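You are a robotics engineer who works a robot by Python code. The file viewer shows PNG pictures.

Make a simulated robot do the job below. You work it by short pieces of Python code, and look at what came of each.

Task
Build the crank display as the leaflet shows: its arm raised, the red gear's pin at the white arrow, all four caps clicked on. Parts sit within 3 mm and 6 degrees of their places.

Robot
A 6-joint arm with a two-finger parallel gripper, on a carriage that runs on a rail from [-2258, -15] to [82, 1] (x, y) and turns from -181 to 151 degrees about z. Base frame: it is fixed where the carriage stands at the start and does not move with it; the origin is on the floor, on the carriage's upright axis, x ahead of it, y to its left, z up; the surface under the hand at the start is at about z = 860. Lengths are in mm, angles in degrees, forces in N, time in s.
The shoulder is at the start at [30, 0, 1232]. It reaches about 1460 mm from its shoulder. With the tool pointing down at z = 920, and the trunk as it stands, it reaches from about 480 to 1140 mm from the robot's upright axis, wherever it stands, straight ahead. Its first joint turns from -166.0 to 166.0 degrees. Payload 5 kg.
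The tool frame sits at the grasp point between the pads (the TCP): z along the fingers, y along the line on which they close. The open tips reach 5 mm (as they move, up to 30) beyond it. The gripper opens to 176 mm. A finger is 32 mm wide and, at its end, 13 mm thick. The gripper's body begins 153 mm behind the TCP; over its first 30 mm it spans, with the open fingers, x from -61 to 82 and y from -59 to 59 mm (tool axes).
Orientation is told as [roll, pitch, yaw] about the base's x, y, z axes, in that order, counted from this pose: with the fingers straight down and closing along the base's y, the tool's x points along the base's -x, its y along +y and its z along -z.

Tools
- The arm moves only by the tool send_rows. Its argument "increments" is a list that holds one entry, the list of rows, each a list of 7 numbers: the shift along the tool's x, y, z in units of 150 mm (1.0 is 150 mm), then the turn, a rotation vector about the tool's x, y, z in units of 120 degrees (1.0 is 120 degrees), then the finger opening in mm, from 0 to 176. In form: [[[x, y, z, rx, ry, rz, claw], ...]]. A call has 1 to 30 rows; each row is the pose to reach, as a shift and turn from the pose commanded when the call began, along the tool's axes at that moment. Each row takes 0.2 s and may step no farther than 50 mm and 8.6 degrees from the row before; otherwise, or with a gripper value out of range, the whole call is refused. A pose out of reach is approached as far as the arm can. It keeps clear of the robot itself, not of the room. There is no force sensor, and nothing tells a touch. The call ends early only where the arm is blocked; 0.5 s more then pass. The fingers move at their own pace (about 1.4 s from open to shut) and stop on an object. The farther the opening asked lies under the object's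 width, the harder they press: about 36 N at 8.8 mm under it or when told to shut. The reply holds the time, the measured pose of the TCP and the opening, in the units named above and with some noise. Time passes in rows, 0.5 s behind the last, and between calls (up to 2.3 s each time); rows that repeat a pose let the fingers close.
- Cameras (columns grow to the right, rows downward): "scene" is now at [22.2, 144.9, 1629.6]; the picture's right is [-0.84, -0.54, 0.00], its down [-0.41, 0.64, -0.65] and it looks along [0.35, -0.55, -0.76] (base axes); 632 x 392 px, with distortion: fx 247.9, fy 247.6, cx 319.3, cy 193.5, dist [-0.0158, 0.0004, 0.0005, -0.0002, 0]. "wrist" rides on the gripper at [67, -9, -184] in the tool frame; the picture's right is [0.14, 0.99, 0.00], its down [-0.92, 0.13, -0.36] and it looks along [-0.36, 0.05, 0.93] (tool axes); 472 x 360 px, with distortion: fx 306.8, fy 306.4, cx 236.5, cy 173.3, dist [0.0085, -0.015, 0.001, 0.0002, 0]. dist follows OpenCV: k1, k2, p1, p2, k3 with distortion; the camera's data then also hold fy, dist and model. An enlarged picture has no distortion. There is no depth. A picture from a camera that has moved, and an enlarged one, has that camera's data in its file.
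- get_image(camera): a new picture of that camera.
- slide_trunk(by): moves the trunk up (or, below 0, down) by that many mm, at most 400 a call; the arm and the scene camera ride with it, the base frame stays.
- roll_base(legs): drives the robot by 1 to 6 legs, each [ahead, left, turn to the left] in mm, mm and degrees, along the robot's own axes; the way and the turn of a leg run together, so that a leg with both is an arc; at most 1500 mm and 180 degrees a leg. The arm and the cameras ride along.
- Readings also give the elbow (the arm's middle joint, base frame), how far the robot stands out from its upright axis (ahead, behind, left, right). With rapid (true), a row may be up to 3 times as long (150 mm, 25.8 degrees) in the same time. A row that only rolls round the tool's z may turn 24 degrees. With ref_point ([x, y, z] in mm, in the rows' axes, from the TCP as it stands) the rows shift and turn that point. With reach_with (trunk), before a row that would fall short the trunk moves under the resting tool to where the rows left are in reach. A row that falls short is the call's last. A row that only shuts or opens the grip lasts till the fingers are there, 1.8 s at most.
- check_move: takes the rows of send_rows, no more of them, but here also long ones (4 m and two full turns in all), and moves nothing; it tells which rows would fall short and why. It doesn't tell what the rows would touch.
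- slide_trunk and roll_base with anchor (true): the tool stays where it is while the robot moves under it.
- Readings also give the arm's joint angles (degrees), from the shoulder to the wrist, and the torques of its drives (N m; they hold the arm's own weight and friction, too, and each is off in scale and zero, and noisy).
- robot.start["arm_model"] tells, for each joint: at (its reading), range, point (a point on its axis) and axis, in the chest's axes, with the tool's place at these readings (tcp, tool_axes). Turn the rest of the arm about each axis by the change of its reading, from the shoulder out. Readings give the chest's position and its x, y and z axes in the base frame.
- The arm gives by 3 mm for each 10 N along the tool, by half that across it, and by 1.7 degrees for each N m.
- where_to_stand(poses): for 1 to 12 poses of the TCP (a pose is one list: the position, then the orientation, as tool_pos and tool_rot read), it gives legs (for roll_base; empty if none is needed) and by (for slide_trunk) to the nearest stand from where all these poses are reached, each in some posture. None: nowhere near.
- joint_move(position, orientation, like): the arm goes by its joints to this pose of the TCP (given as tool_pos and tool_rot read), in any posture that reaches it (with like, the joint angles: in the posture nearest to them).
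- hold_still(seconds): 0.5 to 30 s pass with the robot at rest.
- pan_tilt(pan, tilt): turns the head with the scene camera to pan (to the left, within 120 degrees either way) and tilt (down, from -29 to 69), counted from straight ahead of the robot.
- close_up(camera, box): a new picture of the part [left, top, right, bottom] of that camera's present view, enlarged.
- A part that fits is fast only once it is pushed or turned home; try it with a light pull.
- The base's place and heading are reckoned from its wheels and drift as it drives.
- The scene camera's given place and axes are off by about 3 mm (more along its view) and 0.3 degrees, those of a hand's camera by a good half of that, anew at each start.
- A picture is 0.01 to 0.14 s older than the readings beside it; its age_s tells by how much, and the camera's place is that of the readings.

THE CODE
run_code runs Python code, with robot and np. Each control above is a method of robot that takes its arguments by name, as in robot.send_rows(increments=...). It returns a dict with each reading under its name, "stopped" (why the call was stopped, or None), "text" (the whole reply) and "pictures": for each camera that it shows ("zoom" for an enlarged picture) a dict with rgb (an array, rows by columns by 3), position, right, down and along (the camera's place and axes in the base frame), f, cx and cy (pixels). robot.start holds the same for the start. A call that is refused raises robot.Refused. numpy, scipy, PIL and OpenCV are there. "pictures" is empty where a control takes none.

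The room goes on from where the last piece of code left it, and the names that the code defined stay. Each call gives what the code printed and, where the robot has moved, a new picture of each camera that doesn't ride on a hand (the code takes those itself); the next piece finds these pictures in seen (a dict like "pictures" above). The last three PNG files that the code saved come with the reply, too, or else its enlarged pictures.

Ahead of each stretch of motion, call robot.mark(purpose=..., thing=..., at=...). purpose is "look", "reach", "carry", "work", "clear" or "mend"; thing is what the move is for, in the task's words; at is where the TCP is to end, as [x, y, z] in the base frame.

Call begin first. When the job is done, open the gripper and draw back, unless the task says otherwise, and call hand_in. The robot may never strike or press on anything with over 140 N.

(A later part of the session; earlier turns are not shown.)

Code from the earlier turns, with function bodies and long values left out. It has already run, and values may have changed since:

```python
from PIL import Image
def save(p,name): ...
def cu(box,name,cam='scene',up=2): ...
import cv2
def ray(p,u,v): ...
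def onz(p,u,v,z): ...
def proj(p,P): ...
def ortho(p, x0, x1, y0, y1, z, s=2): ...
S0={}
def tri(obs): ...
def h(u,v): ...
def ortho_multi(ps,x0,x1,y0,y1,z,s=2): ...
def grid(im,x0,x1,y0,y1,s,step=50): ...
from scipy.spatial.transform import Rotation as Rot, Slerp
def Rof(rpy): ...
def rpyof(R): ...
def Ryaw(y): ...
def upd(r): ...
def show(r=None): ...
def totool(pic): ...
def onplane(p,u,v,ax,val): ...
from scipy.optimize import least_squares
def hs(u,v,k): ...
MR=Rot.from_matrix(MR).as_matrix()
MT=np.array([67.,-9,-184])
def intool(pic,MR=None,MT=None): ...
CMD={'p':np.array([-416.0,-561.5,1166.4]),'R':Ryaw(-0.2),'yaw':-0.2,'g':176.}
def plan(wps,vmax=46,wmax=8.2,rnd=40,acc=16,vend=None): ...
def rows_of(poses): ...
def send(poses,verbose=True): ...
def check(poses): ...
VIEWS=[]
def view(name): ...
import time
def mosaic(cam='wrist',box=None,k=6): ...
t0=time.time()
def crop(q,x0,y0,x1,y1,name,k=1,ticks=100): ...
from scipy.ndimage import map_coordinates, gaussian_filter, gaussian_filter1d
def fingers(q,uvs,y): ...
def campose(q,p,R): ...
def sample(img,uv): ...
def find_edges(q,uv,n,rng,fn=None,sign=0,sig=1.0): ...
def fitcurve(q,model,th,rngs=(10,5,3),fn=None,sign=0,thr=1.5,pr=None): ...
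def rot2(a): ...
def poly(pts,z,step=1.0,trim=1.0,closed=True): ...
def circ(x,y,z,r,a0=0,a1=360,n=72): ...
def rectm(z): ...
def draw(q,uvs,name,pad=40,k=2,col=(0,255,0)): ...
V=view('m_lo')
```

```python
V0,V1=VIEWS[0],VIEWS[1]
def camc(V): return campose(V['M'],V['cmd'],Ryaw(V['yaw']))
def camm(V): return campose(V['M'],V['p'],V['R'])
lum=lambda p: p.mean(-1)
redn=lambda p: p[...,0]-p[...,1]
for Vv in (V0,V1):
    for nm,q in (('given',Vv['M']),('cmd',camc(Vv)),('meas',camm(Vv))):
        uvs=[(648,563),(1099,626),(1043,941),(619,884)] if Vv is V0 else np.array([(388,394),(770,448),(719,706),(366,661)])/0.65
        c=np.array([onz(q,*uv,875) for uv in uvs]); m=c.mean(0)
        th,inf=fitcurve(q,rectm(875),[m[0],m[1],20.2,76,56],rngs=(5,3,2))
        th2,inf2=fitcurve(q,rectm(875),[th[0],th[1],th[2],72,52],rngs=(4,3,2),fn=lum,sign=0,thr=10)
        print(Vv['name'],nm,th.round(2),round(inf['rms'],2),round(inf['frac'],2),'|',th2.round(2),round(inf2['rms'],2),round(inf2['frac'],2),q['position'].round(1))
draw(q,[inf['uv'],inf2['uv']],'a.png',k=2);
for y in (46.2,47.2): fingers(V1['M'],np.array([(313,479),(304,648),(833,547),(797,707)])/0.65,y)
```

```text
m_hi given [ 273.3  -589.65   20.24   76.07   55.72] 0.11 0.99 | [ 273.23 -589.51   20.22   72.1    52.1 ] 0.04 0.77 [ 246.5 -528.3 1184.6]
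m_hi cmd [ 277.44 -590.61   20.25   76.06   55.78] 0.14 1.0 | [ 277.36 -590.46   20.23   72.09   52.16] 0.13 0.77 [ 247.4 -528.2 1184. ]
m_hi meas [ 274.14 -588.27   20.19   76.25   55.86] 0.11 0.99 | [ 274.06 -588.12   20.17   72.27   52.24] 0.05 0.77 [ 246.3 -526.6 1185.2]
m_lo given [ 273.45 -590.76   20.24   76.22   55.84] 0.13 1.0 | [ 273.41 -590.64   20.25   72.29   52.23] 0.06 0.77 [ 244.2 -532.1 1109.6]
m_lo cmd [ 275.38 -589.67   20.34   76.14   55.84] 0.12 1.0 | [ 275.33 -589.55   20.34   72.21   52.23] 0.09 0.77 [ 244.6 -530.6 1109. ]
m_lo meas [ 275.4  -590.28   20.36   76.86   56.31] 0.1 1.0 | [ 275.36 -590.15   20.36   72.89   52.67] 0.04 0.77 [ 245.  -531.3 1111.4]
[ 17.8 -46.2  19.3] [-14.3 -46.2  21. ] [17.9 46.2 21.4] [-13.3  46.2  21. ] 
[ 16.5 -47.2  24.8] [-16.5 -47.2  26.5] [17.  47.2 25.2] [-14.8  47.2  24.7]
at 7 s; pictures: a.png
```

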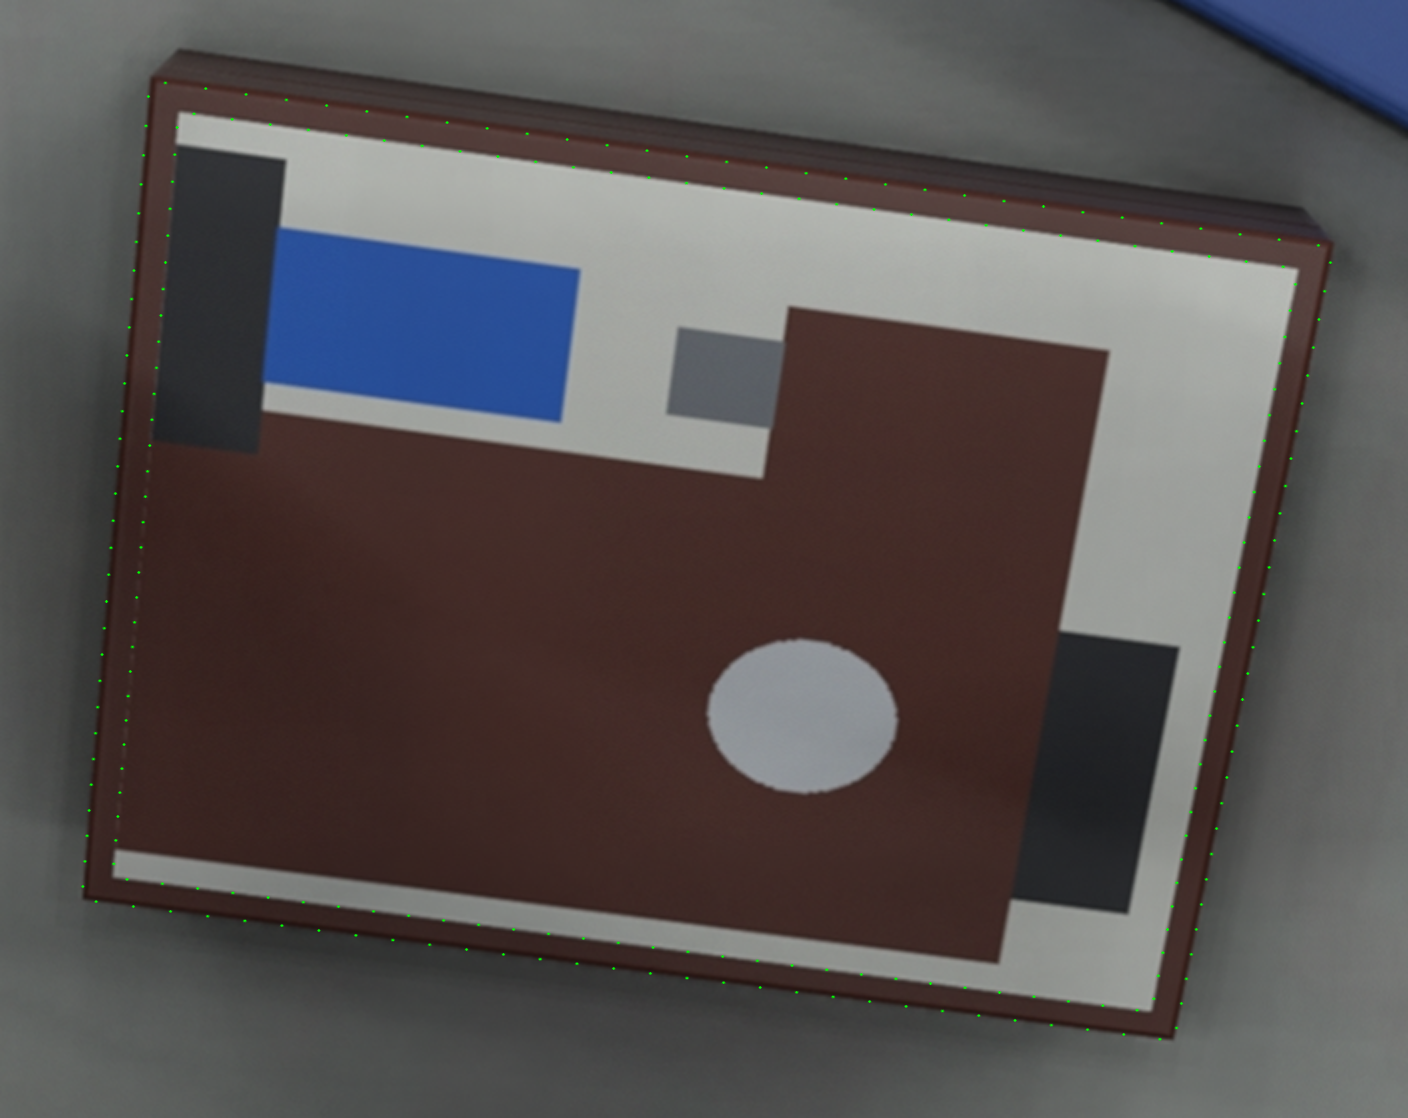

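```python
def grip(g): return (CMD['p'].copy(),CMD['yaw'],g)
ps=plan([([275.4,-589.6,891],-69.7,90)],acc=12)
ps+=[(ps[-1][0],ps[-1][1],90),(ps[-1][0],ps[-1][1],66)]
send(ps)
V=view('m_grip'); V['M']=mosaic(box=[120,90,350,240]); crop(V['M'],0,0,3000,3000,'a.png',1)
```

```text
t 8.1 pos [273.5, -588.2, 892.4] rot [0.1, -0.1, -69.8] open 76.1 stopped None
   q [59.0, 45.2, 0.0, 116.4, 0.1, 18.3, 10.5] tau [-1.11, -63.77, -0.49, -10.0, 0.03, -0.22, -0.42]
   meas-cmd [-1.9  1.4  1.4] [-0.06 -0.13 -0.1 ] rows 5
at 8 s; pictures: scene, a.png
```

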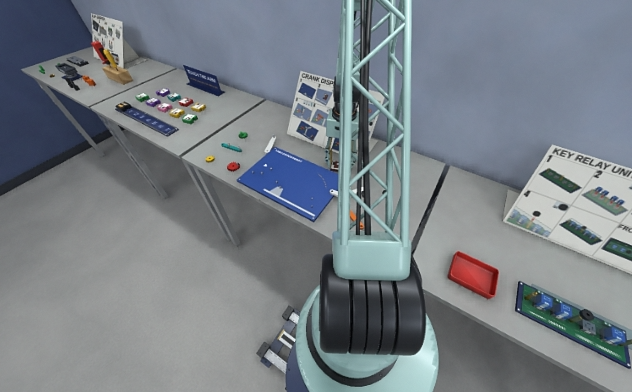

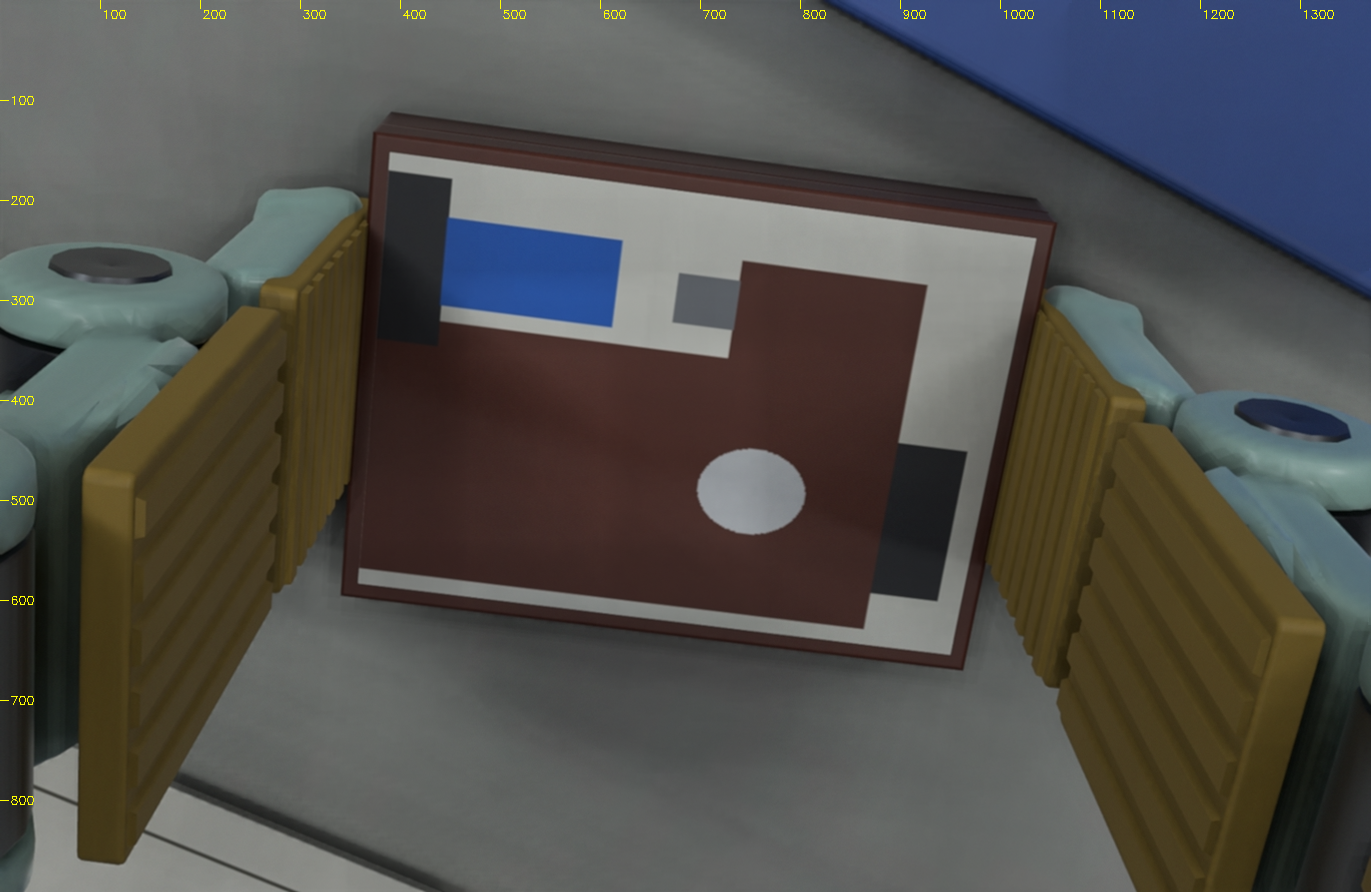

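```python
def pose6(model0):
    P0,T0=model0
    def m(t):
        R=Rot.from_rotvec([t[4],t[5],0],degrees=True).as_matrix()@Rot.from_euler('z',t[3],degrees=True).as_matrix()
        return P0@R.T+t[:3],T0@R.T
    return m
LAB=poly(np.array([[1,1],[-1,1],[-1,-1],[1,-1]])*[36.04,26.04],0,40)
def machine_in_tool(V):
    q=intool(V['M'])
    th,inf=fitcurve(q,pose6(LAB),[0,0,15,90,0,0],rngs=(12,6,3,2),fn=lum,thr=14)
    print(th.round(2),inf['rms'],inf['frac']); return th,inf
th,inf=machine_in_tool(V); draw(V['M'],[inf['uv']],'a.png',k=1.5)
robot.mark(purpose='carry',thing='coffee machine',at=[261,-341,899])
ps=plan([([275.4,-589.6,935],-69.7,66),([268,-440,985],-140,66)],rnd=25)
send(ps)
V=view('m_mid'); Image.fromarray(V['pic']['rgb']).resize((1416,1080),Image.LANCZOS).save('b.png')
```

```text
[-5.200e-01 -1.400e-01  1.562e+01  8.969e+01  8.000e-02 -1.000e-02] 0.04975759457218299 0.7625
t 10.9 pos [266.0, -439.1, 984.5] rot [0.0, -0.1, -139.9] open 75.7 stopped None
   q [51.5, 32.2, 0.0, 131.9, -0.4, 15.9, 88.6] tau [2.06, -48.58, -0.25, -10.71, -0.03, 0.09, -0.48]
   meas-cmd [-2.   0.9 -0.5] [-0.06  0.08  0.1 ] rows 12
at 11 s; pictures: scene, a.png, b.png
```

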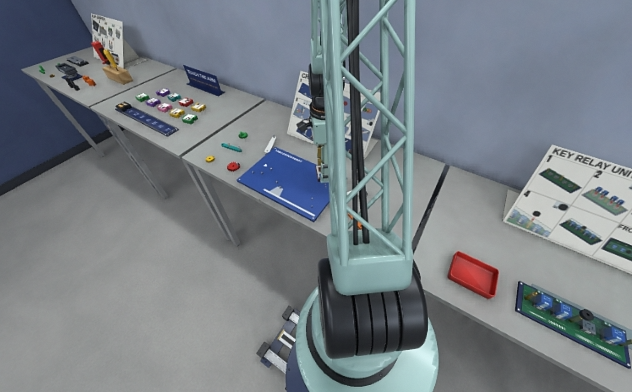

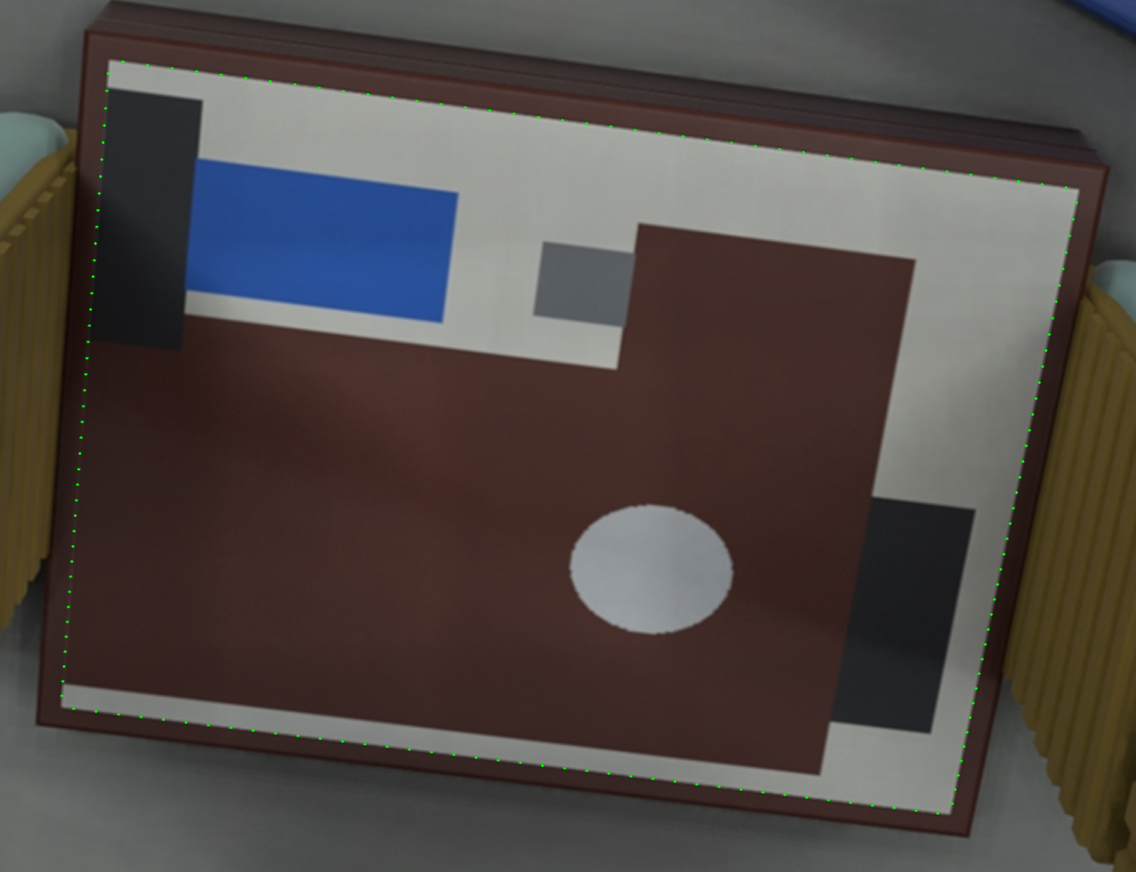

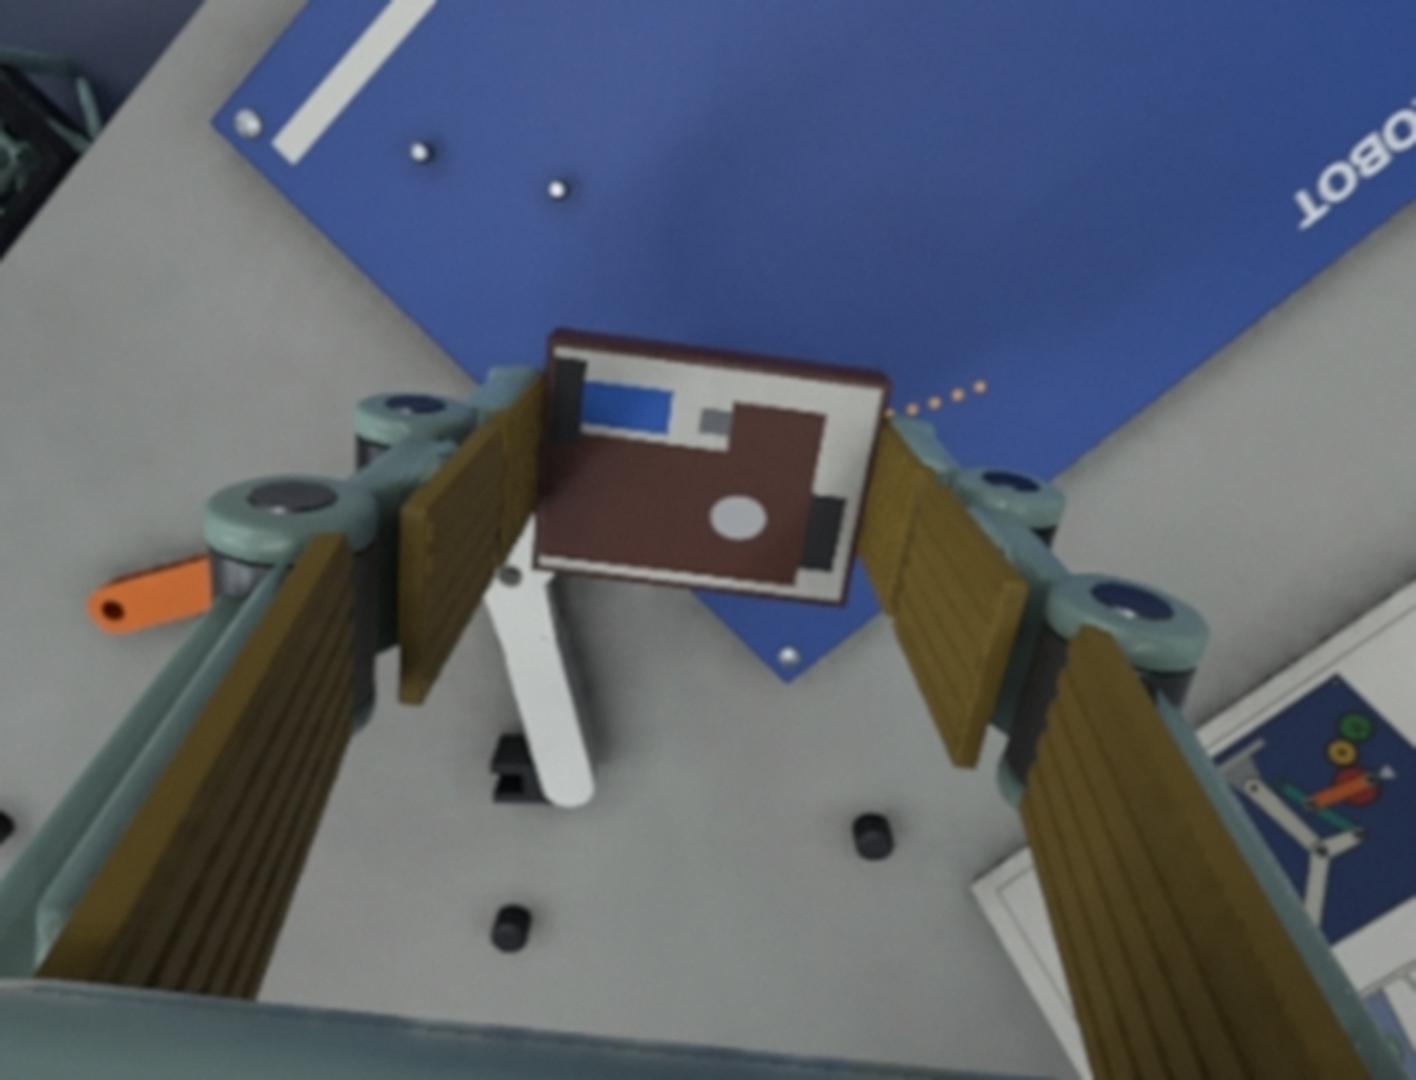

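```python
V['M']=mosaic(box=[0,0,472,335])
th,inf=machine_in_tool(V)
crop(V['M'],350,0,1300,500,'a.png',1.5)
q=camc(V)
o=ortho(q,190,420,-570,-260,868,4); Image.fromarray(grid(o,190,420,-570,-260,4,10)).save('b.png')
```

```text
[-5.400e-01 -1.400e-01  1.568e+01  8.970e+01  6.000e-02  1.000e-02] 0.04771240921298846 0.7625
at 11 s; pictures: a.png, b.png
```

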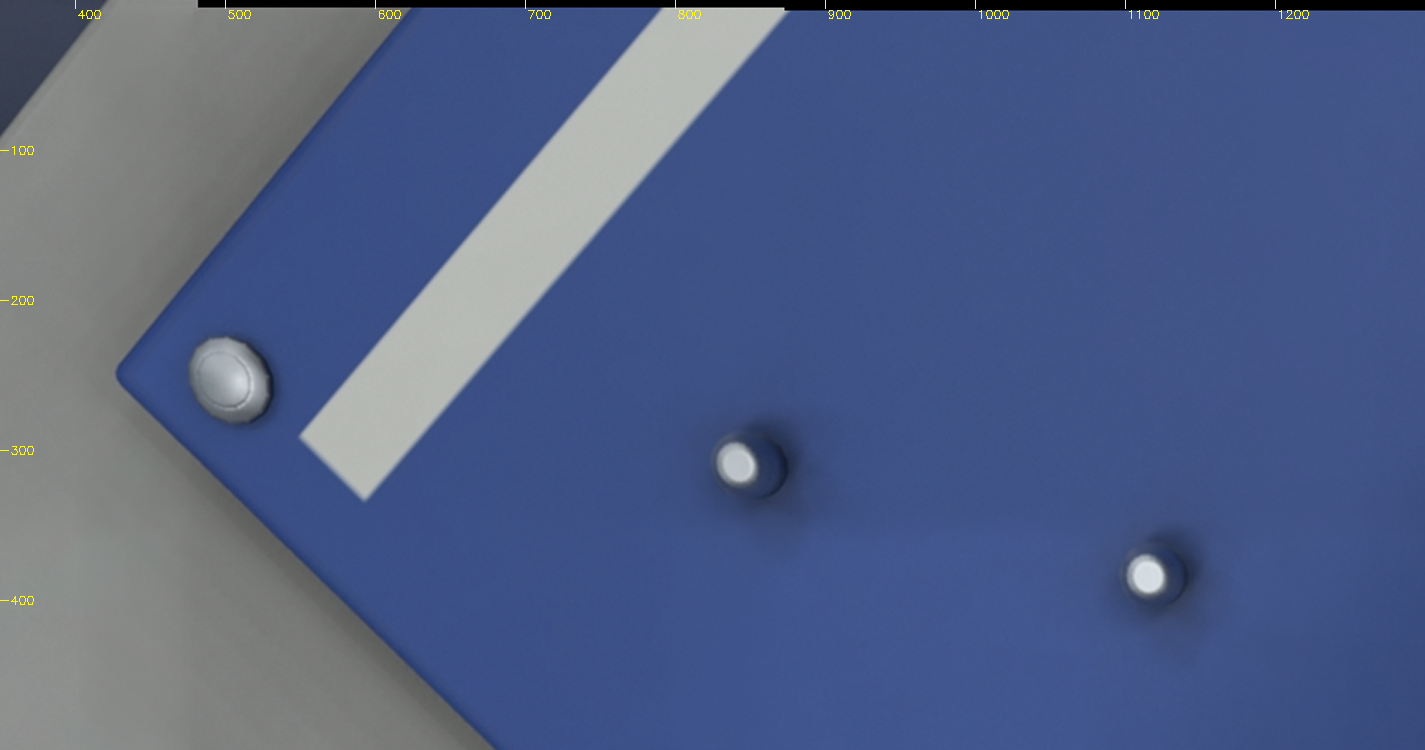

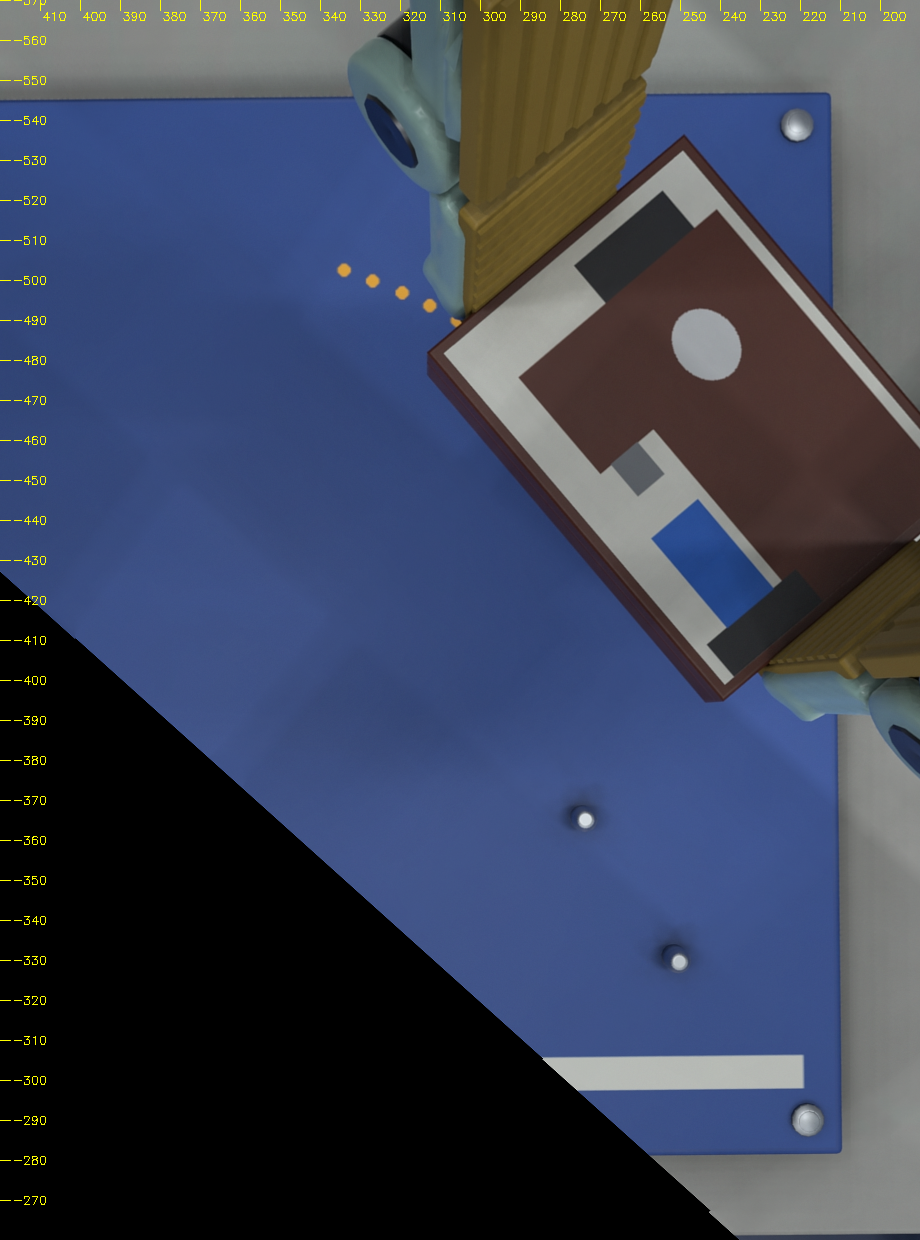

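```python
blue=lambda p: p[...,2]-p[...,0]
def cfit(q,x,y,z,r,rngs=(10,5,3),fn=None,sign=0,thr=1.5,a0=0,a1=360,fixr=False):
    if fixr:
        th,inf=fitcurve(q,lambda t: circ(t[0],t[1],z,r,a0,a1),[x,y],rngs,fn,sign,thr); th=np.r_[th,r]
    else: th,inf=fitcurve(q,lambda t: circ(t[0],t[1],z,t[2],a0,a1),[x,y,r],rngs,fn,sign,thr)
    inf['c']=proj(q,[th[0],th[1],z]); return th,inf
def dots(q):
    im=q['rgb'].astype(int); m=((im[...,0]-im[...,2]>50)&(im[...,0]>130)&(im[...,1]>95)).astype(np.uint8)
    n,lab,st,cen=cv2.connectedComponentsWithStats(m); out=[]
    for i in range(1,n):
        P=onz(q,*cen[i],872); sc=q['f']/np.linalg.norm(P-q['position'])
        a=st[i,4]/sc**2
        if 4<a<16 and 245<P[0]<345 and -510<P[1]<-435:
            th,inf=cfit(q,P[0],P[1],872,1.6,(4,2),fn=blue)
            if inf['frac']>0.9 and inf['rms']<0.6: out.append((th,inf['c']))
    return sorted(out,key=lambda t:-t[0][0])
for V in VIEWS:
    V['obs']={}
    if V['name']=='m_grip': continue
    q=camc(V); D=dots(q); print(V['name'],[d[0].round(1).tolist() for d in D])
    for k,d in enumerate(D): V['obs']['d%d'%k]=d[1]
V0,V1,V2,V3=VIEWS
for V,uv in ((V0,(707,283)),(V1,(671,240)),(V3,(1563,1302))):
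    q=camc(V); P=onz(q,*uv,872.5) if V is not V3 else onz(q,*proj(q,[221,-538.7,868]),872.5)
    th,inf=cfit(q,P[0],P[1],872.5,4,(5,3),fn=blue); print(V['name'],th.round(2),inf['rms'],inf['frac']); V['obs']['sTR']=inf['c']
q=camc(V3); P=onz(q,504,253,872.5); th,inf=cfit(q,P[0],P[1],872.5,4,(5,3),fn=blue); print(th.round(2),inf['rms'],inf['frac']); V3['obs']['sBR']=inf['c']
for nm,uv in (('pA',(841,309)),('pB',(1115,384))):
    P=onz(q,*uv,880); th,inf=cfit(q,P[0],P[1],880,1.8,(4,2),fn=lum); print(nm,th.round(2),inf['rms'],inf['frac']); V3['obs'][nm]=inf['c']
for k in ('d0','d1','d2','d3','sTR'): print(k,tri([(camc(V),*V['obs'][k]) for V in (V0,V1,V3)]))
```

```text
m_hi [[332.7, -499.2, 1.6], [325.7, -496.6, 1.6], [318.4, -493.7, 1.6], [311.6, -490.5, 1.6], [304.8, -486.9, 1.6], [298.3, -483.1, 1.6], [291.8, -478.9, 1.6], [285.8, -474.3, 1.6], [279.7, -469.7, 1.6], [274.0, -464.6, 1.6]]
m_lo [[330.8, -498.1, 1.6], [323.8, -495.4, 1.6], [316.5, -492.5, 1.6], [309.7, -489.4, 1.6], [302.9, -485.7, 1.6], [296.3, -481.9, 1.6], [289.8, -477.7, 1.6], [283.7, -473.1, 1.6]]
m_mid [[333.8, -501.1, 1.6], [326.8, -498.4, 1.6], [319.5, -495.5, 1.6], [312.7, -492.3, 1.6]]
m_hi [ 221.74 -534.75    4.01] 0.1793221342764017 1.0
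m_lo [ 219.51 -533.78    4.02] 0.24378935729576282 1.0
m_mid [ 222.27 -536.51    4.12] 0.28006104395905235 1.0
[ 219.64 -291.62    4.09] 0.35884116629022006 1.0
pA [ 252.79 -331.85    1.82] 0.563250700025703 0.9861111111111112
pB [ 275.29 -365.91    1.77] 0.6108347415894031 0.9027777777777778
d0 (array([ 332.06472413, -499.29701846,  873.83716035]), [np.float64(0.2110471910729873), np.float64(2.101166379638349), np.float64(1.8909221370751501)])
d1 (array([ 325.07947122, -496.67234783,  873.86090938]), [np.float64(0.21535247323295523), np.float64(2.1022175779534744), np.float64(1.887512421611824)])
d2 (array([ 317.80276075, -493.78086951,  873.93114248]), [np.float64(0.2039271817940149), np.float64(2.112394568407241), np.float64(1.9104151818083137)])
d3 (array([ 311.03899767, -490.65827061,  873.96071722]), [np.float64(0.20005843499676798), np.float64(2.103205100416305), np.float64(1.9059731264474422)])
sTR (array([ 221.65397466, -534.51344146,  875.47663269]), [np.float64(0.3722695355540922), np.float64(1.9790788770547902), np.float64(1.6084679423916028)])
at 11 s; pictures: none, as the robot has not moved
```

```python
def blob(q,u,v,r,fn=lum,it=3):
    for i in range(it):
        x0,y0=int(round(u-r-3)),int(round(v-r-3)); a=fn(q['rgb'][y0:y0+int(2*r+7),x0:x0+int(2*r+7)].astype(float))
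        yy,xx=np.mgrid[y0:y0+a.shape[0],x0:x0+a.shape[1]]; m=(xx-u)**2+(yy-v)**2<=r*r
        lo,hi=np.percentile(a[m],10),np.percentile(a[m],97); w=((a-lo)/(hi-lo)-0.3).clip(0,0.5)*m
        u,v=(w*xx).sum()/w.sum(),(w*yy).sum()/w.sum()
    return np.array([u,v])
# board frame B: origin bottom-left screw, X to the right (base -x), Y up (base -y)
s0=[blob(V0['M'],350+u/1.5,1050+v/1.5,8) for u,v in [(1050,446),(344,132),(147,586),(957,919)]]  # BL,BR,TR,TL
print(np.round(s0,2))
def rectpose(q,s):
    K=np.array([[q['f'],0,q['cx']],[0,q['f'],q['cy']],[0,0,1]])
    def f(t):
        P=np.array([[0,0,0],[t[6],0,0],[t[6],246,0],[0,246,0.]]); c=Rot.from_rotvec(t[:3]).apply(P)+t[3:6]
        return ((c[:,:2]/c[:,2:])*q['f']+[q['cx'],q['cy']]-s).ravel()
    ok,rv,tv=cv2.solvePnP(np.array([[0,0,0],[380,0,0],[380,246,0],[0,246,0.]]),np.array(s),K,None)
    sol=least_squares(f,np.r_[rv.ravel(),tv.ravel(),380]); return sol.x,sol.fun
print(rectpose(V0['M'],np.array(s0)))
WB,HB=380.,246.
def leafpic(q,s,k=4,pad=15):
    dst=np.float32([[pad*k,(HB+pad)*k],[(WB+pad)*k,(HB+pad)*k],[(WB+pad)*k,pad*k],[pad*k,pad*k]])
    Hm=cv2.getPerspectiveTransform(np.float32(s),dst)
    im=cv2.warpPerspective(q['rgb'],Hm,(int((WB+2*pad)*k),int((HB+2*pad)*k)),flags=cv2.INTER_CUBIC)
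    return dict(rgb=im,position=np.array([0,0,1e6]),right=np.array([1.,0,0]),down=np.array([0,-1.,0]),along=np.array([0,0,-1.]),f=k*1e6,cx=pad*k,cy=(HB+pad)*k)
L0=leafpic(V0['M'],s0)
Image.fromarray((L0['rgb']*1.5).clip(0,255).astype(np.uint8)).save('a.png')
```

```text
[[1049.39 1346.89]
 [ 579.   1137.72]
 [ 447.48 1440.6 ]
 [ 987.66 1662.84]]
(array([-5.04287846e-01,  2.63885910e+00, -9.36680493e-01,  1.28937283e+02,
        2.27202007e+02,  1.34686335e+03,  3.77428215e+02]), array([-0.00388419,  0.00721346,  0.00808578, -0.00485577, -0.00771197,
        0.0062801 ,  0.00408554, -0.00849098]))
at 11 s; pictures: a.png
```

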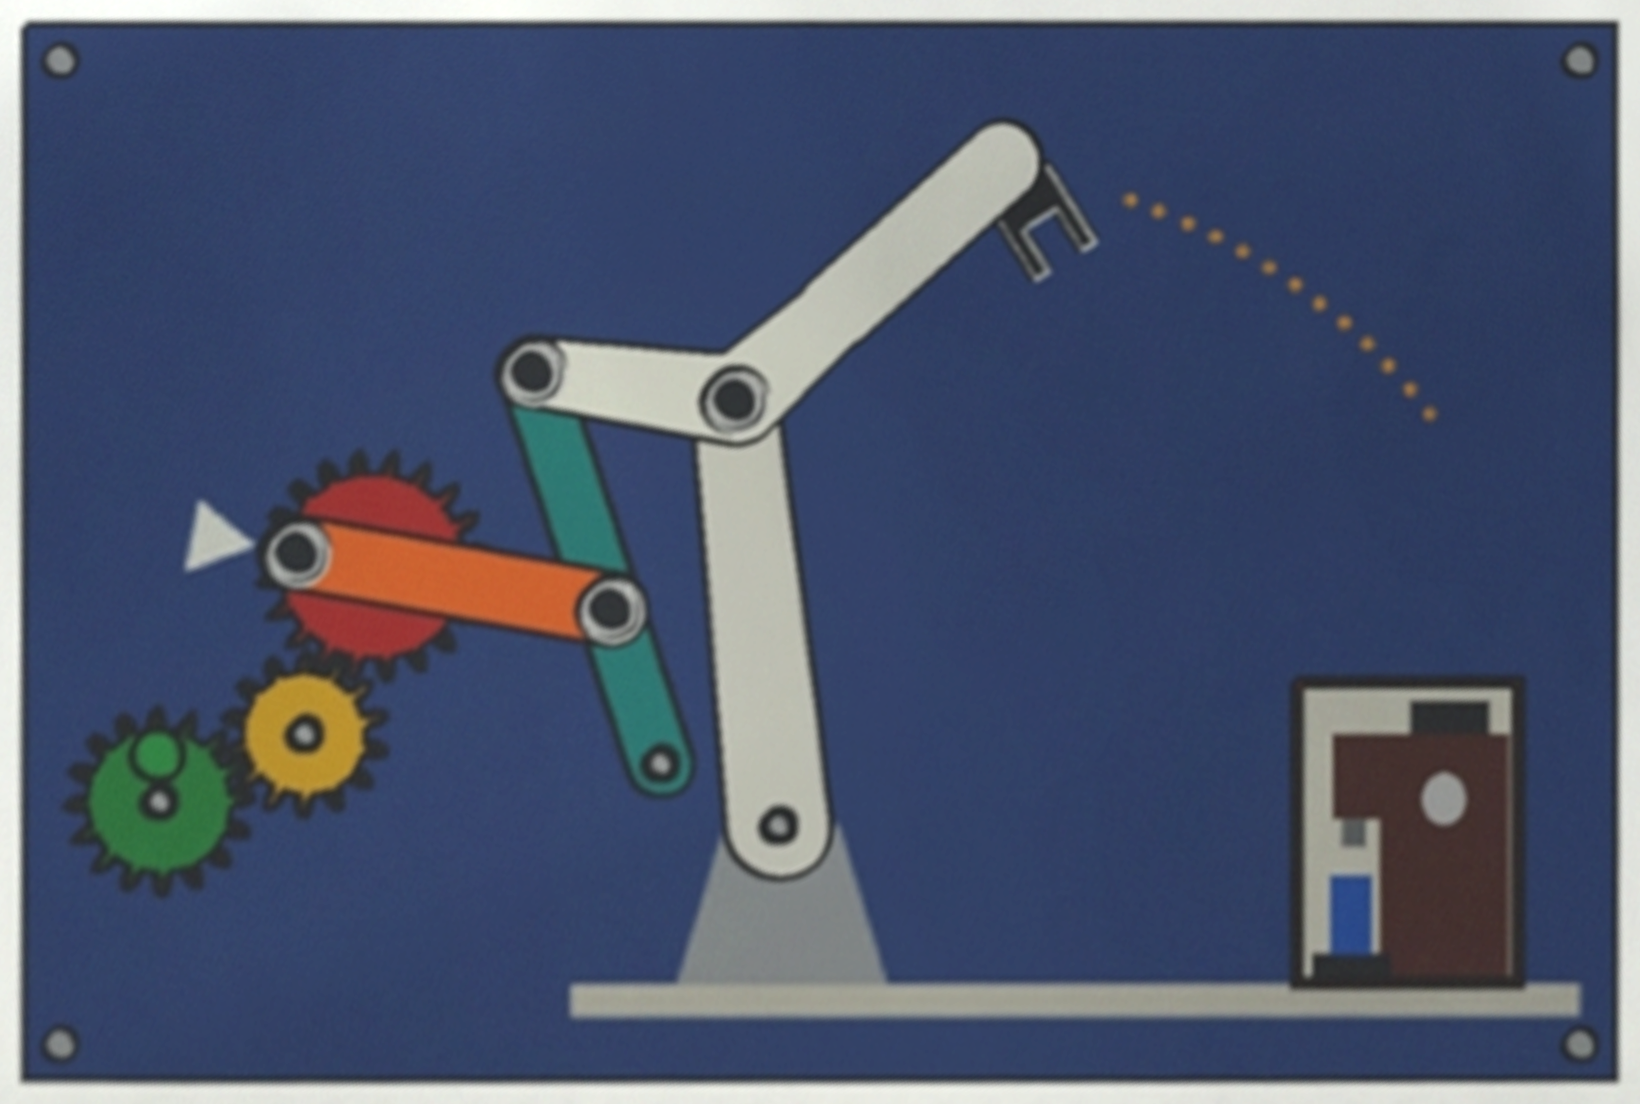

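```python
LF={}
def lxy(uv): return np.array([(uv[0]-60)/4,(246+15)-uv[1]/4])
org=lambda p: p[...,0]-p[...,2]
for k,uv in enumerate([(1130,200),(1158,211),(1188,223),(1216,236),(1242,251),(1269,267),(1295,284),(1319,303),(1344,323),(1367,343),(1388,365),(1410,389),(1429,413)]):
    LF['d%d'%k]=lxy(blob(L0,*uv,12,org))
for k,uv in dict(pG=(159,801),pY=(304,733),pT=(660,763),pW=(778,825)).items(): LF[k]=lxy(blob(L0,*uv,13))
for k,uv in dict(cR=(295,553),cM=(610,608),cT=(532,371),cW=(734,399)).items(): LF[k]=lxy(blob(L0,*uv,25,lambda p:-p.mean(-1)))
LF['knob']=lxy(blob(L0,157,754,23,lambda p:p[...,1]))
LF['mcirc']=lxy(blob(L0,1443,799,36))
# strip and machine
c=lxy((1075,1000)); th,inf=fitcurve(L0,rectm(0),[c[0],c[1],0,252.5,8.2],(5,3),fn=lambda p:p[...,0],thr=5); print('strip',th.round(2),inf['rms'],inf['frac'])
LF['strip']=th
c=lxy((1407,833)); th,inf=fitcurve(L0,rectm(0),[c[0],c[1],90,72,52.3],(4,3),fn=lum,thr=8); print('label',th.round(2),inf['rms'],inf['frac'])
LF['label']=th
th,inf=fitcurve(L0,rectm(0),[c[0],c[1],90,78,58.5],(4,3),fn=lambda p:p[...,2],thr=2); print('outline',th.round(2),inf['rms'],inf['frac'])
for k,v in LF.items(): print(k,v.round(2))
# circle on the real machine in its own frame
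q=intool(V3['M']); thm,_=machine_in_tool(V3)
uv=blob(V3['M'],*proj(V3['M'],onz(V3['pic'],738/3,517/3,970)),70)
P=onplane(q,*uv,2,thm[2]); print('circle rel',rot2(-thm[3])@(P[:2]-thm[:2]))
```

```text
strip [2.5365e+02 1.1040e+01 5.0000e-02 2.5249e+02 8.3000e+00] 0.4801814982519649 0.9
label [336.79  52.92  89.99  72.02  51.87] 0.1562199118301373 0.55
outline [336.82  53.02  89.99  78.55  59.01] 0.4346769282629424 0.9833333333333333
d0 [267.56 211.08]
d1 [274.53 208.33]
d2 [281.92 205.23]
d3 [288.83 202.  ]
d4 [295.56 198.29]
d5 [302.2  194.25]
d6 [308.73 189.97]
d7 [314.81 185.23]
d8 [321.01 180.44]
d9 [326.75 175.19]
d10 [331.97 169.71]
d11 [337.43 163.76]
d12 [342.28 157.65]
pG [24.78 60.67]
pY [61.04 77.54]
pT [150.1   70.13]
pW [179.56  54.68]
cR [ 58.98 122.89]
cM [137.4  108.81]
cT [117.86 168.13]
cW [168.57 161.12]
knob [24.3  72.37]
mcirc [345.89  61.35]
strip [2.5365e+02 1.1040e+01 5.0000e-02 2.5249e+02 8.3000e+00]
label [336.79  52.92  89.99  72.02  51.87]
[-5.400e-01 -1.400e-01  1.568e+01  8.970e+01  6.000e-02  1.000e-02] 0.04771240921298846 0.7625
circle rel [8.9534291  8.13836308]
at 11 s; pictures: none, as the robot has not moved
```

```python
MR0,MT0=MR.copy(),MT.copy()
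# machine label corners as observations in the first two views
for V in (V0,V1):
    q=camc(V); c0=[277.4,-590.5,20.2] if V is V0 else [275.3,-589.6,20.3]
    th,inf=fitcurve(q,pose6(LAB),[c0[0],c0[1],875.6,c0[2],0,0],rngs=(4,3,2),fn=lum,thr=14); print(th.round(2),inf['rms'])
    R=Rot.from_rotvec([th[4],th[5],0],degrees=True).as_matrix()@Rot.from_euler('z',th[3],degrees=True).as_matrix()
    for i,s in enumerate([[1,1],[-1,1],[-1,-1],[1,-1]]): V['obs']['m%d'%i]=proj(q,R@np.r_[np.array(s)*[36.04,26.04],0]+th[:3])
# strip corners in V3
q=camc(V3); a=onz(q,549,291,872); b=onz(q,592.5,334,872)
th,inf=fitcurve(q,lambda t: poly((np.array([[60,t[3]/2],[0,t[3]/2],[0,-t[3]/2],[60,-t[3]/2]])@rot2(t[2]).T+t[:2]),872,30,closed=False),[*(a+b)[:2]/2,0.5,8.2],(5,3),fn=lambda p:p[...,0],thr=10); print(th.round(2),inf['rms'],inf['frac'])
V3['obs']['stR']=proj(q,[th[0],th[1],872]); V3['obs']['st60']=proj(q,np.r_[th[:2]+rot2(th[2])@[50,0],872])
class Par:
    def __init__(s): s.idx={}; s.x=[]
    def add(s,k,v):
        v=np.atleast_1d(np.array(v,float)); s.idx[k]=slice(len(s.x),len(s.x)+len(v)); s.x+=list(v)
def rv(w): return Rot.from_rotvec(np.radians(w)).as_matrix()
def b2w(Bp,P): 
    P=np.asarray(P,float); return np.concatenate([P[...,:2]@rot2(Bp[3]).T+Bp[:2],P[...,2:]+Bp[2]],-1)
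def w2b(Bp,P):
    P=np.asarray(P,float); return np.concatenate([(P[...,:2]-Bp[:2])@rot2(Bp[3]),P[...,2:]-Bp[2]],-1)
def pj(M,pos,R,P):
    c=R.T@(P-pos); return np.array([M['f']*c[0]/c[2]+M['cx'],M['f']*c[1]/c[2]+M['cy']])
EST={'mount':np.zeros(6),'B':np.array([595.5,-288,872,180.6]),'WH':np.array([376.,245]),'zs':np.array([0.5]),'off':np.array([-1.5,1,0.5]),'mach':np.array([275,-589.5,875.6,20.25]),'leaf':np.array([376/380,245/246,0,0]),'st':np.array([376,11.,326,11]),'hp':np.array([9.])}
for k in range(13): EST['d%d'%k]=LF['d%d'%k]*[376/380,245/246]
EST['pA']=np.array([343,40.]);EST['pB']=np.array([321,74.])
for k in('pG','pY','pT','pW'): EST[k]=LF[k]*[376/380,245/246]
EST['pR']=np.array([78,120.]); EST['hq']=np.array([9.]); EST['stL']=np.array([126,11.])
for k,uv in dict(a0=(256,545),a1=(199,499),a2=(185,574)).items(): EST[k]=lxy(uv)*[376/380,245/246]
EXTRA={}
def lm(E,k):
    W,H=E['WH']
    if k[0]=='s' and k[1] in'TB': return b2w(E['B'],[W*(k[2]=='R'),H*(k[1]=='T'),E['zs'][0]])
    if k in('pA','pB'): return b2w(E['B'],np.r_[E[k],E['hp']])
    if k[0]=='p': return b2w(E['B'],np.r_[E[k],E['hq']])
    if k=='stR': return b2w(E['B'],np.r_[E['st'][:2],0])
    if k=='st60': return b2w(E['B'],np.r_[E['st'][2],E['st'][1],0])
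    if k[0]=='m': return np.r_[rot2(E['mach'][3])@(np.array([[1,1],[-1,1],[-1,-1],[1,-1]][int(k[1])])*[36.04,26.04])+E['mach'][:2],E['mach'][2]]
    if k[0]=='w': return E[k]
    if k[0]=='b': return b2w(E['B'],E[k])
    return b2w(E['B'],np.r_[E[k],0])
def BA(verbose=True):
    global MR,MT
    Vs=[V for V in VIEWS if V.get('obs')]
    for V in Vs: EST.setdefault('v_'+V['name'],np.zeros(6))
    pa=Par()
    for k,v in EST.items(): pa.add(k,v)
    x0=np.array(pa.x)
    def f(x,rep=False):
        E={k:x[s] for k,s in pa.idx.items()}; r=[]
        mr=rv(E['mount'][3:])@MR0; mt=MT0+E['mount'][:3]
        r+=list(E['mount'][:3]/1.5)+list(E['mount'][3:]/0.2)
        # held machine is centred and square in the pads
        Pm=mt+rv(E['mount'][3:])@(np.array([-0.53,-0.14,15.65])-MT0); r+=[Pm[1]/0.2,(E['mount'][5]-0.3)/0.15]
        r+=[(E['zs'][0]-0.5)/0.3,(E['hp'][0]-9)/1,(E['hq'][0]-9)/2]+list(E['off']/3)
        for k in ['d%d'%i for i in range(13)]+['pG','pY','pT','pW']: r+=list((LF[k]*E['leaf'][:2]+E['leaf'][2:]-E[k])/0.15)
        r+=list((np.array([380,246])*E['leaf'][:2]+E['leaf'][2:]-E['WH'])/0.08)+list(E['leaf'][2:]/0.08)+[(E['WH'][0]/E['WH'][1]-1.5343)/0.002]
        r+=[(11.04*E['leaf'][1]+E['leaf'][3]-E['st'][1])/0.15,(E['st'][3]-11)]
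        for V in Vs:
            d=E['v_'+V['name']]; P=V['cmd']+d[:3]; R=rv(d[3:])@Ryaw(V['yaw'])
            w=V.get('w',1.)
            r+=list(w*d[:3]/1.0)+list(w*d[3:]/0.2)
            r+=list(w*(P+E['off']-V['p'])/0.8)+list(w*np.degrees(Rot.from_matrix(R@V['R'].T).as_rotvec())/0.1)
            Rg=np.array([V['M']['right'],V['M']['down'],V['M']['along']]).T
            r+=list(w*(P+E['off']+R@MT0-V['M']['position'])/0.9)+list(w*np.degrees(Rot.from_matrix(R@MR0@Rg.T).as_rotvec())/0.1)
            ee=[]
            for k,uv in V['obs'].items():
                e=pj(V['M'],P+R@mt,R@mr,lm(E,k))-uv; r+=list(e/(0.6 if k[0] in'spwb' else 0.3)); ee.append((k,e.round(1).tolist()))
            if rep: print(V['name'],d.round(2),[x for x in ee if np.abs(x[1]).max()>0.7])
        return np.r_[r,(x-x0)*1e-3]
    sol=least_squares(f,x0,loss='soft_l1',f_scale=2)
    for k,s in pa.idx.items(): EST[k]=sol.x[s]
    MR=rv(EST['mount'][3:])@MR0; MT=MT0+EST['mount'][:3]
    if verbose:
        f(sol.x,True); C=np.linalg.inv(sol.jac.T@sol.jac); sd=np.sqrt(np.diag(C))
        for k in EST:
            if k[0] not in 'dv' and sd[pa.idx[k]].min()<50: print(k,EST[k].round(3),'+-',sd[pa.idx[k]].round(2))
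np.set_printoptions(suppress=True,linewidth=160)
BA()
mB=np.array([336.8,52.95])*EST['leaf'][:2]+EST['leaf'][2:]; print('machine centre',mB,'pegs rel',EST['pA']-mB,EST['pB']-mB)
```

```text
[ 2.7732e+02 -5.9045e+02  8.7501e+02  2.0290e+01 -2.5000e-01 -5.4000e-01] 0.04054707495561382
[ 2.7526e+02 -5.8944e+02  8.7540e+02  2.0360e+01 -1.6000e-01 -2.0000e-01] 0.04450157218131549
[ 220.43 -303.39    0.58    8.28] 0.03700837090304295 0.9777777777777777
m_hi [-0.67  0.18  0.67  0.17  0.47 -0.01] []
m_lo [ 0.75 -0.72  0.4   0.18  0.21 -0.07] []
m_mid [-0.23  0.59 -1.13 -0.08  0.08  0.01] [('sBR', [0.9, -0.1])]
mount [-1.192 -0.067 -0.008 -0.125 -0.138  0.209] +- [0.75 0.44 1.5  0.1  0.1  0.13]
B [ 592.72  -292.228  875.245  180.309] +- [1.3  1.24 1.82 0.14]
WH [372.557 241.437] +- [1.21 0.76]
zs [0.698] +- [0.27]
off [-1.527  0.611  0.354] +- [0.7  0.7  0.72]
mach [ 276.643 -591.596  876.018   20.059] +- [0.66 0.81 1.64 0.14]
leaf [ 0.98   0.981 -0.024  0.13 ] +- [0.   0.   0.08 0.11]
st [372.076  11.37  322.855  11.   ] +- [1.21 0.14 1.07 1.  ]
hp [9.] +- [1.]
pA [340.24   39.881] +- [1.14 0.29]
pB [318.482  73.462] +- [1.07 0.32]
pG [24.263 59.67 ] +- [0.19 0.26]
pY [59.799 76.227] +- [0.26 0.3 ]
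pT [147.088  68.956] +- [0.52 0.28]
pW [175.957  53.787] +- [0.61 0.25]
hq [9.] +- [2.]
machine centre [330.06743946  52.09357446] pegs rel [ 10.172499   -12.21239035] [-11.58554121  21.36821807]
at 11 s; pictures: none, as the robot has not moved
```

```python
def camba(V):
    d=EST['v_'+V['name']]; return campose(V['M'],V['cmd']+d[:3],rv(d[3:])@Ryaw(V['yaw']))
thm,_=machine_in_tool(V2); q=intool(V2['M'])
for top,bot in (((373,132),(391,113)),((1056,223),(1036,198))):
    T=onplane(q,*top,2,thm[2]); B_=onplane(q,*bot,0,T[0]); print(T.round(2),B_.round(2))
# board thickness from the scene picture: near corner edges
for top,bot in (((166,366),(168,381)),):
    T=onz(S0['b'],*h(*top),872); o,dd=ray(S0['b'],*h(*bot)); t=((T-o)[:2]@dd[:2])/(dd[:2]@dd[:2]); print('board',T,o+t*dd)
for top,bot in (((502,716),(507,738)),):
    T=onz(S0['a'],*h(*top),872); o,dd=ray(S0['a'],*h(*bot)); t=((T-o)[:2]@dd[:2])/(dd[:2]@dd[:2]); print('board',T,o+t*dd)
# real face in the leaflet's frame
k=10; xs=np.arange(-36,36,1/k); ys=np.arange(45,-45,-1/k); X,Y=np.meshgrid(xs,ys)
Rm=rot2(thm[3]); loc=np.stack([Y,X],-1)@Rm.T+thm[:2]
uv=proj(q,np.concatenate([loc,np.full(X.shape+(1,),thm[2])],-1)).astype(np.float32); real=cv2.remap(V2['M']['rgb'],uv[...,0],uv[...,1],cv2.INTER_CUBIC)
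uv=proj(L0,np.stack([336.8+X/0.987,52.95+Y/0.99,0*X],-1)).astype(np.float32); lf=(cv2.remap(L0['rgb'],uv[...,0],uv[...,1],cv2.INTER_CUBIC)*1.5).clip(0,255).astype(np.uint8)
Image.fromarray(np.concatenate([real,lf,(real//2+lf//2)],1)).resize((1620,675)).save('a.png')
```

```text
[-0.31 -0.02 15.57 89.82 -0.21  0.19] 0.0404024913207537 0.46875
[ 25.62 -38.03  15.57] [ 25.62 -37.91  27.78]
[25.79 37.86 15.57] [25.79 37.97 28.61]
board [ 602.53070775 -278.52204351  872.        ] [ 603.11049687 -277.7251065   862.22718972]
board [ 603.56625271 -278.97353943  872.        ] [ 603.82892985 -278.61279324  860.71215778]
at 11 s; pictures: a.png
```

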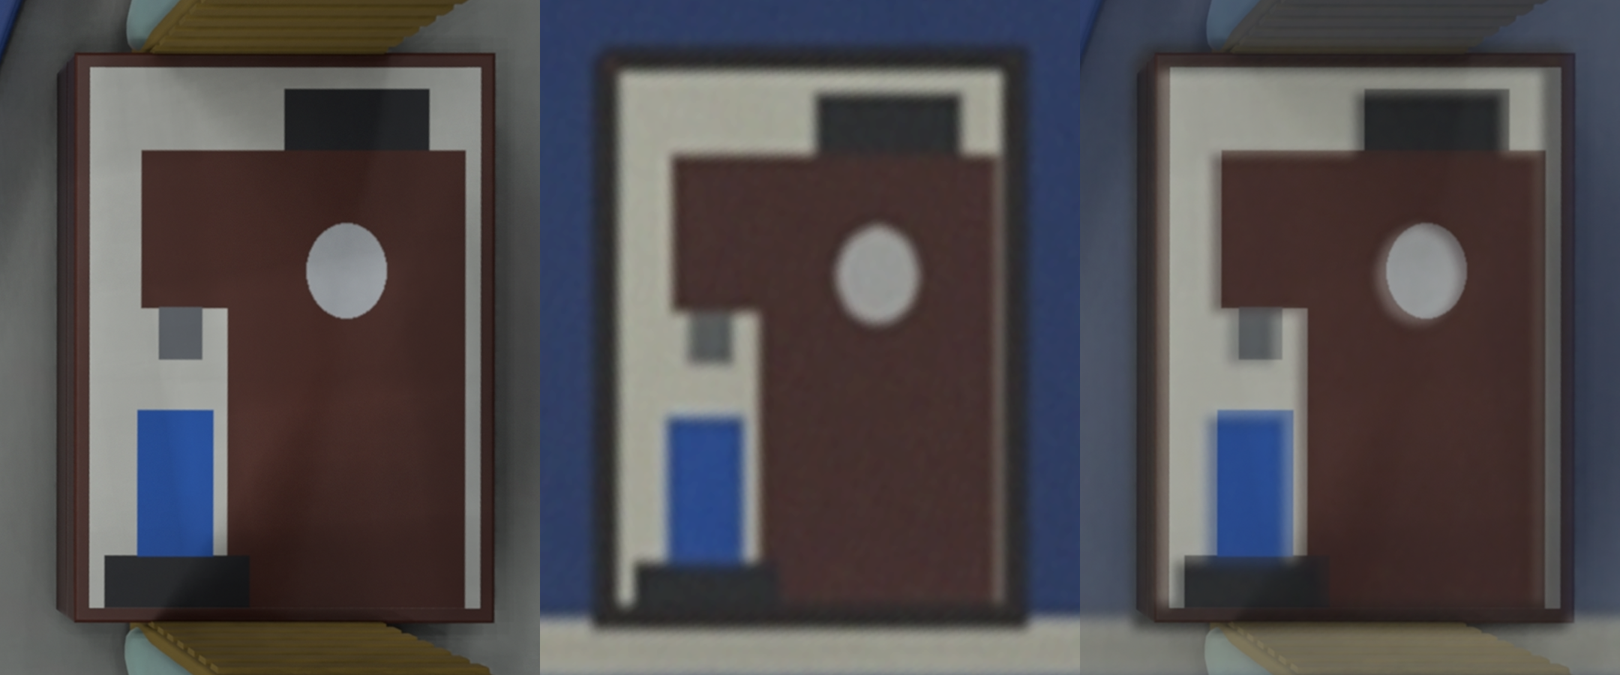

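```python
def machine_in_tool(V,x0=-1.8):
    q=intool(V['M'])
    th,inf=fitcurve(q,pose6(LAB),[x0,0,15.6,90,0,0],rngs=(8,4,2),fn=lum,thr=14)
    print(th.round(2),round(inf['rms'],2),inf['frac']); return th,inf
thm,_=machine_in_tool(V2); q=intool(V2['M'])
for top,bot in (((373,132),(391,113)),((1056,223),(1036,198))):
    T=onplane(q,*top,2,thm[2]); B_=onplane(q,*bot,0,T[0]); print(T.round(2),B_.round(2))
q=camba(V3); zb=EST['B'][2]
out=[]
for k in('pA','pB'):
    P=lm(EST,k); d=q['position'][:2]-P[:2]; az=np.degrees(np.arctan2(d[1],d[0]))
    th,inf=cfit(q,P[0],P[1],zb,3,(4,3),a0=az-85,a1=az+85); print(k,P.round(2),th.round(2),inf['rms'],inf['frac'],'height corr',((P[:2]-th[:2])@d)/(d@d)*(q['position'][2]-P[2]))
    out.append(draw(q,[inf['uv']],None,pad=40,k=5))
Image.fromarray(np.concatenate([o[:500,:500] for o in out],1)).save('a.png')
crop(S0['d'],0,320,80,389,'b.png',8,ticks=10)
crop(V2['M'],340,90,480,200,'c.png',6,ticks=20)
```

```text
[-2.22 -0.02 15.43 89.9  -0.05 -0.15] 0.05 0.7625
[ 25.65 -38.01  15.43] [ 25.65 -37.89  27.63]
[25.82 37.83 15.43] [25.82 37.93 28.46]
pA [ 252.7  -333.95  884.24] [ 252.23 -333.72    3.01] 0.2514855846068242 0.8472222222222222 height corr 1.7144995951408768
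pB [ 274.64 -367.41  884.24] [ 274.07 -367.06    3.51] 0.5019084736088185 0.6388888888888888 height corr 4.284844951008419
at 11 s; pictures: a.png, b.png, c.png
```

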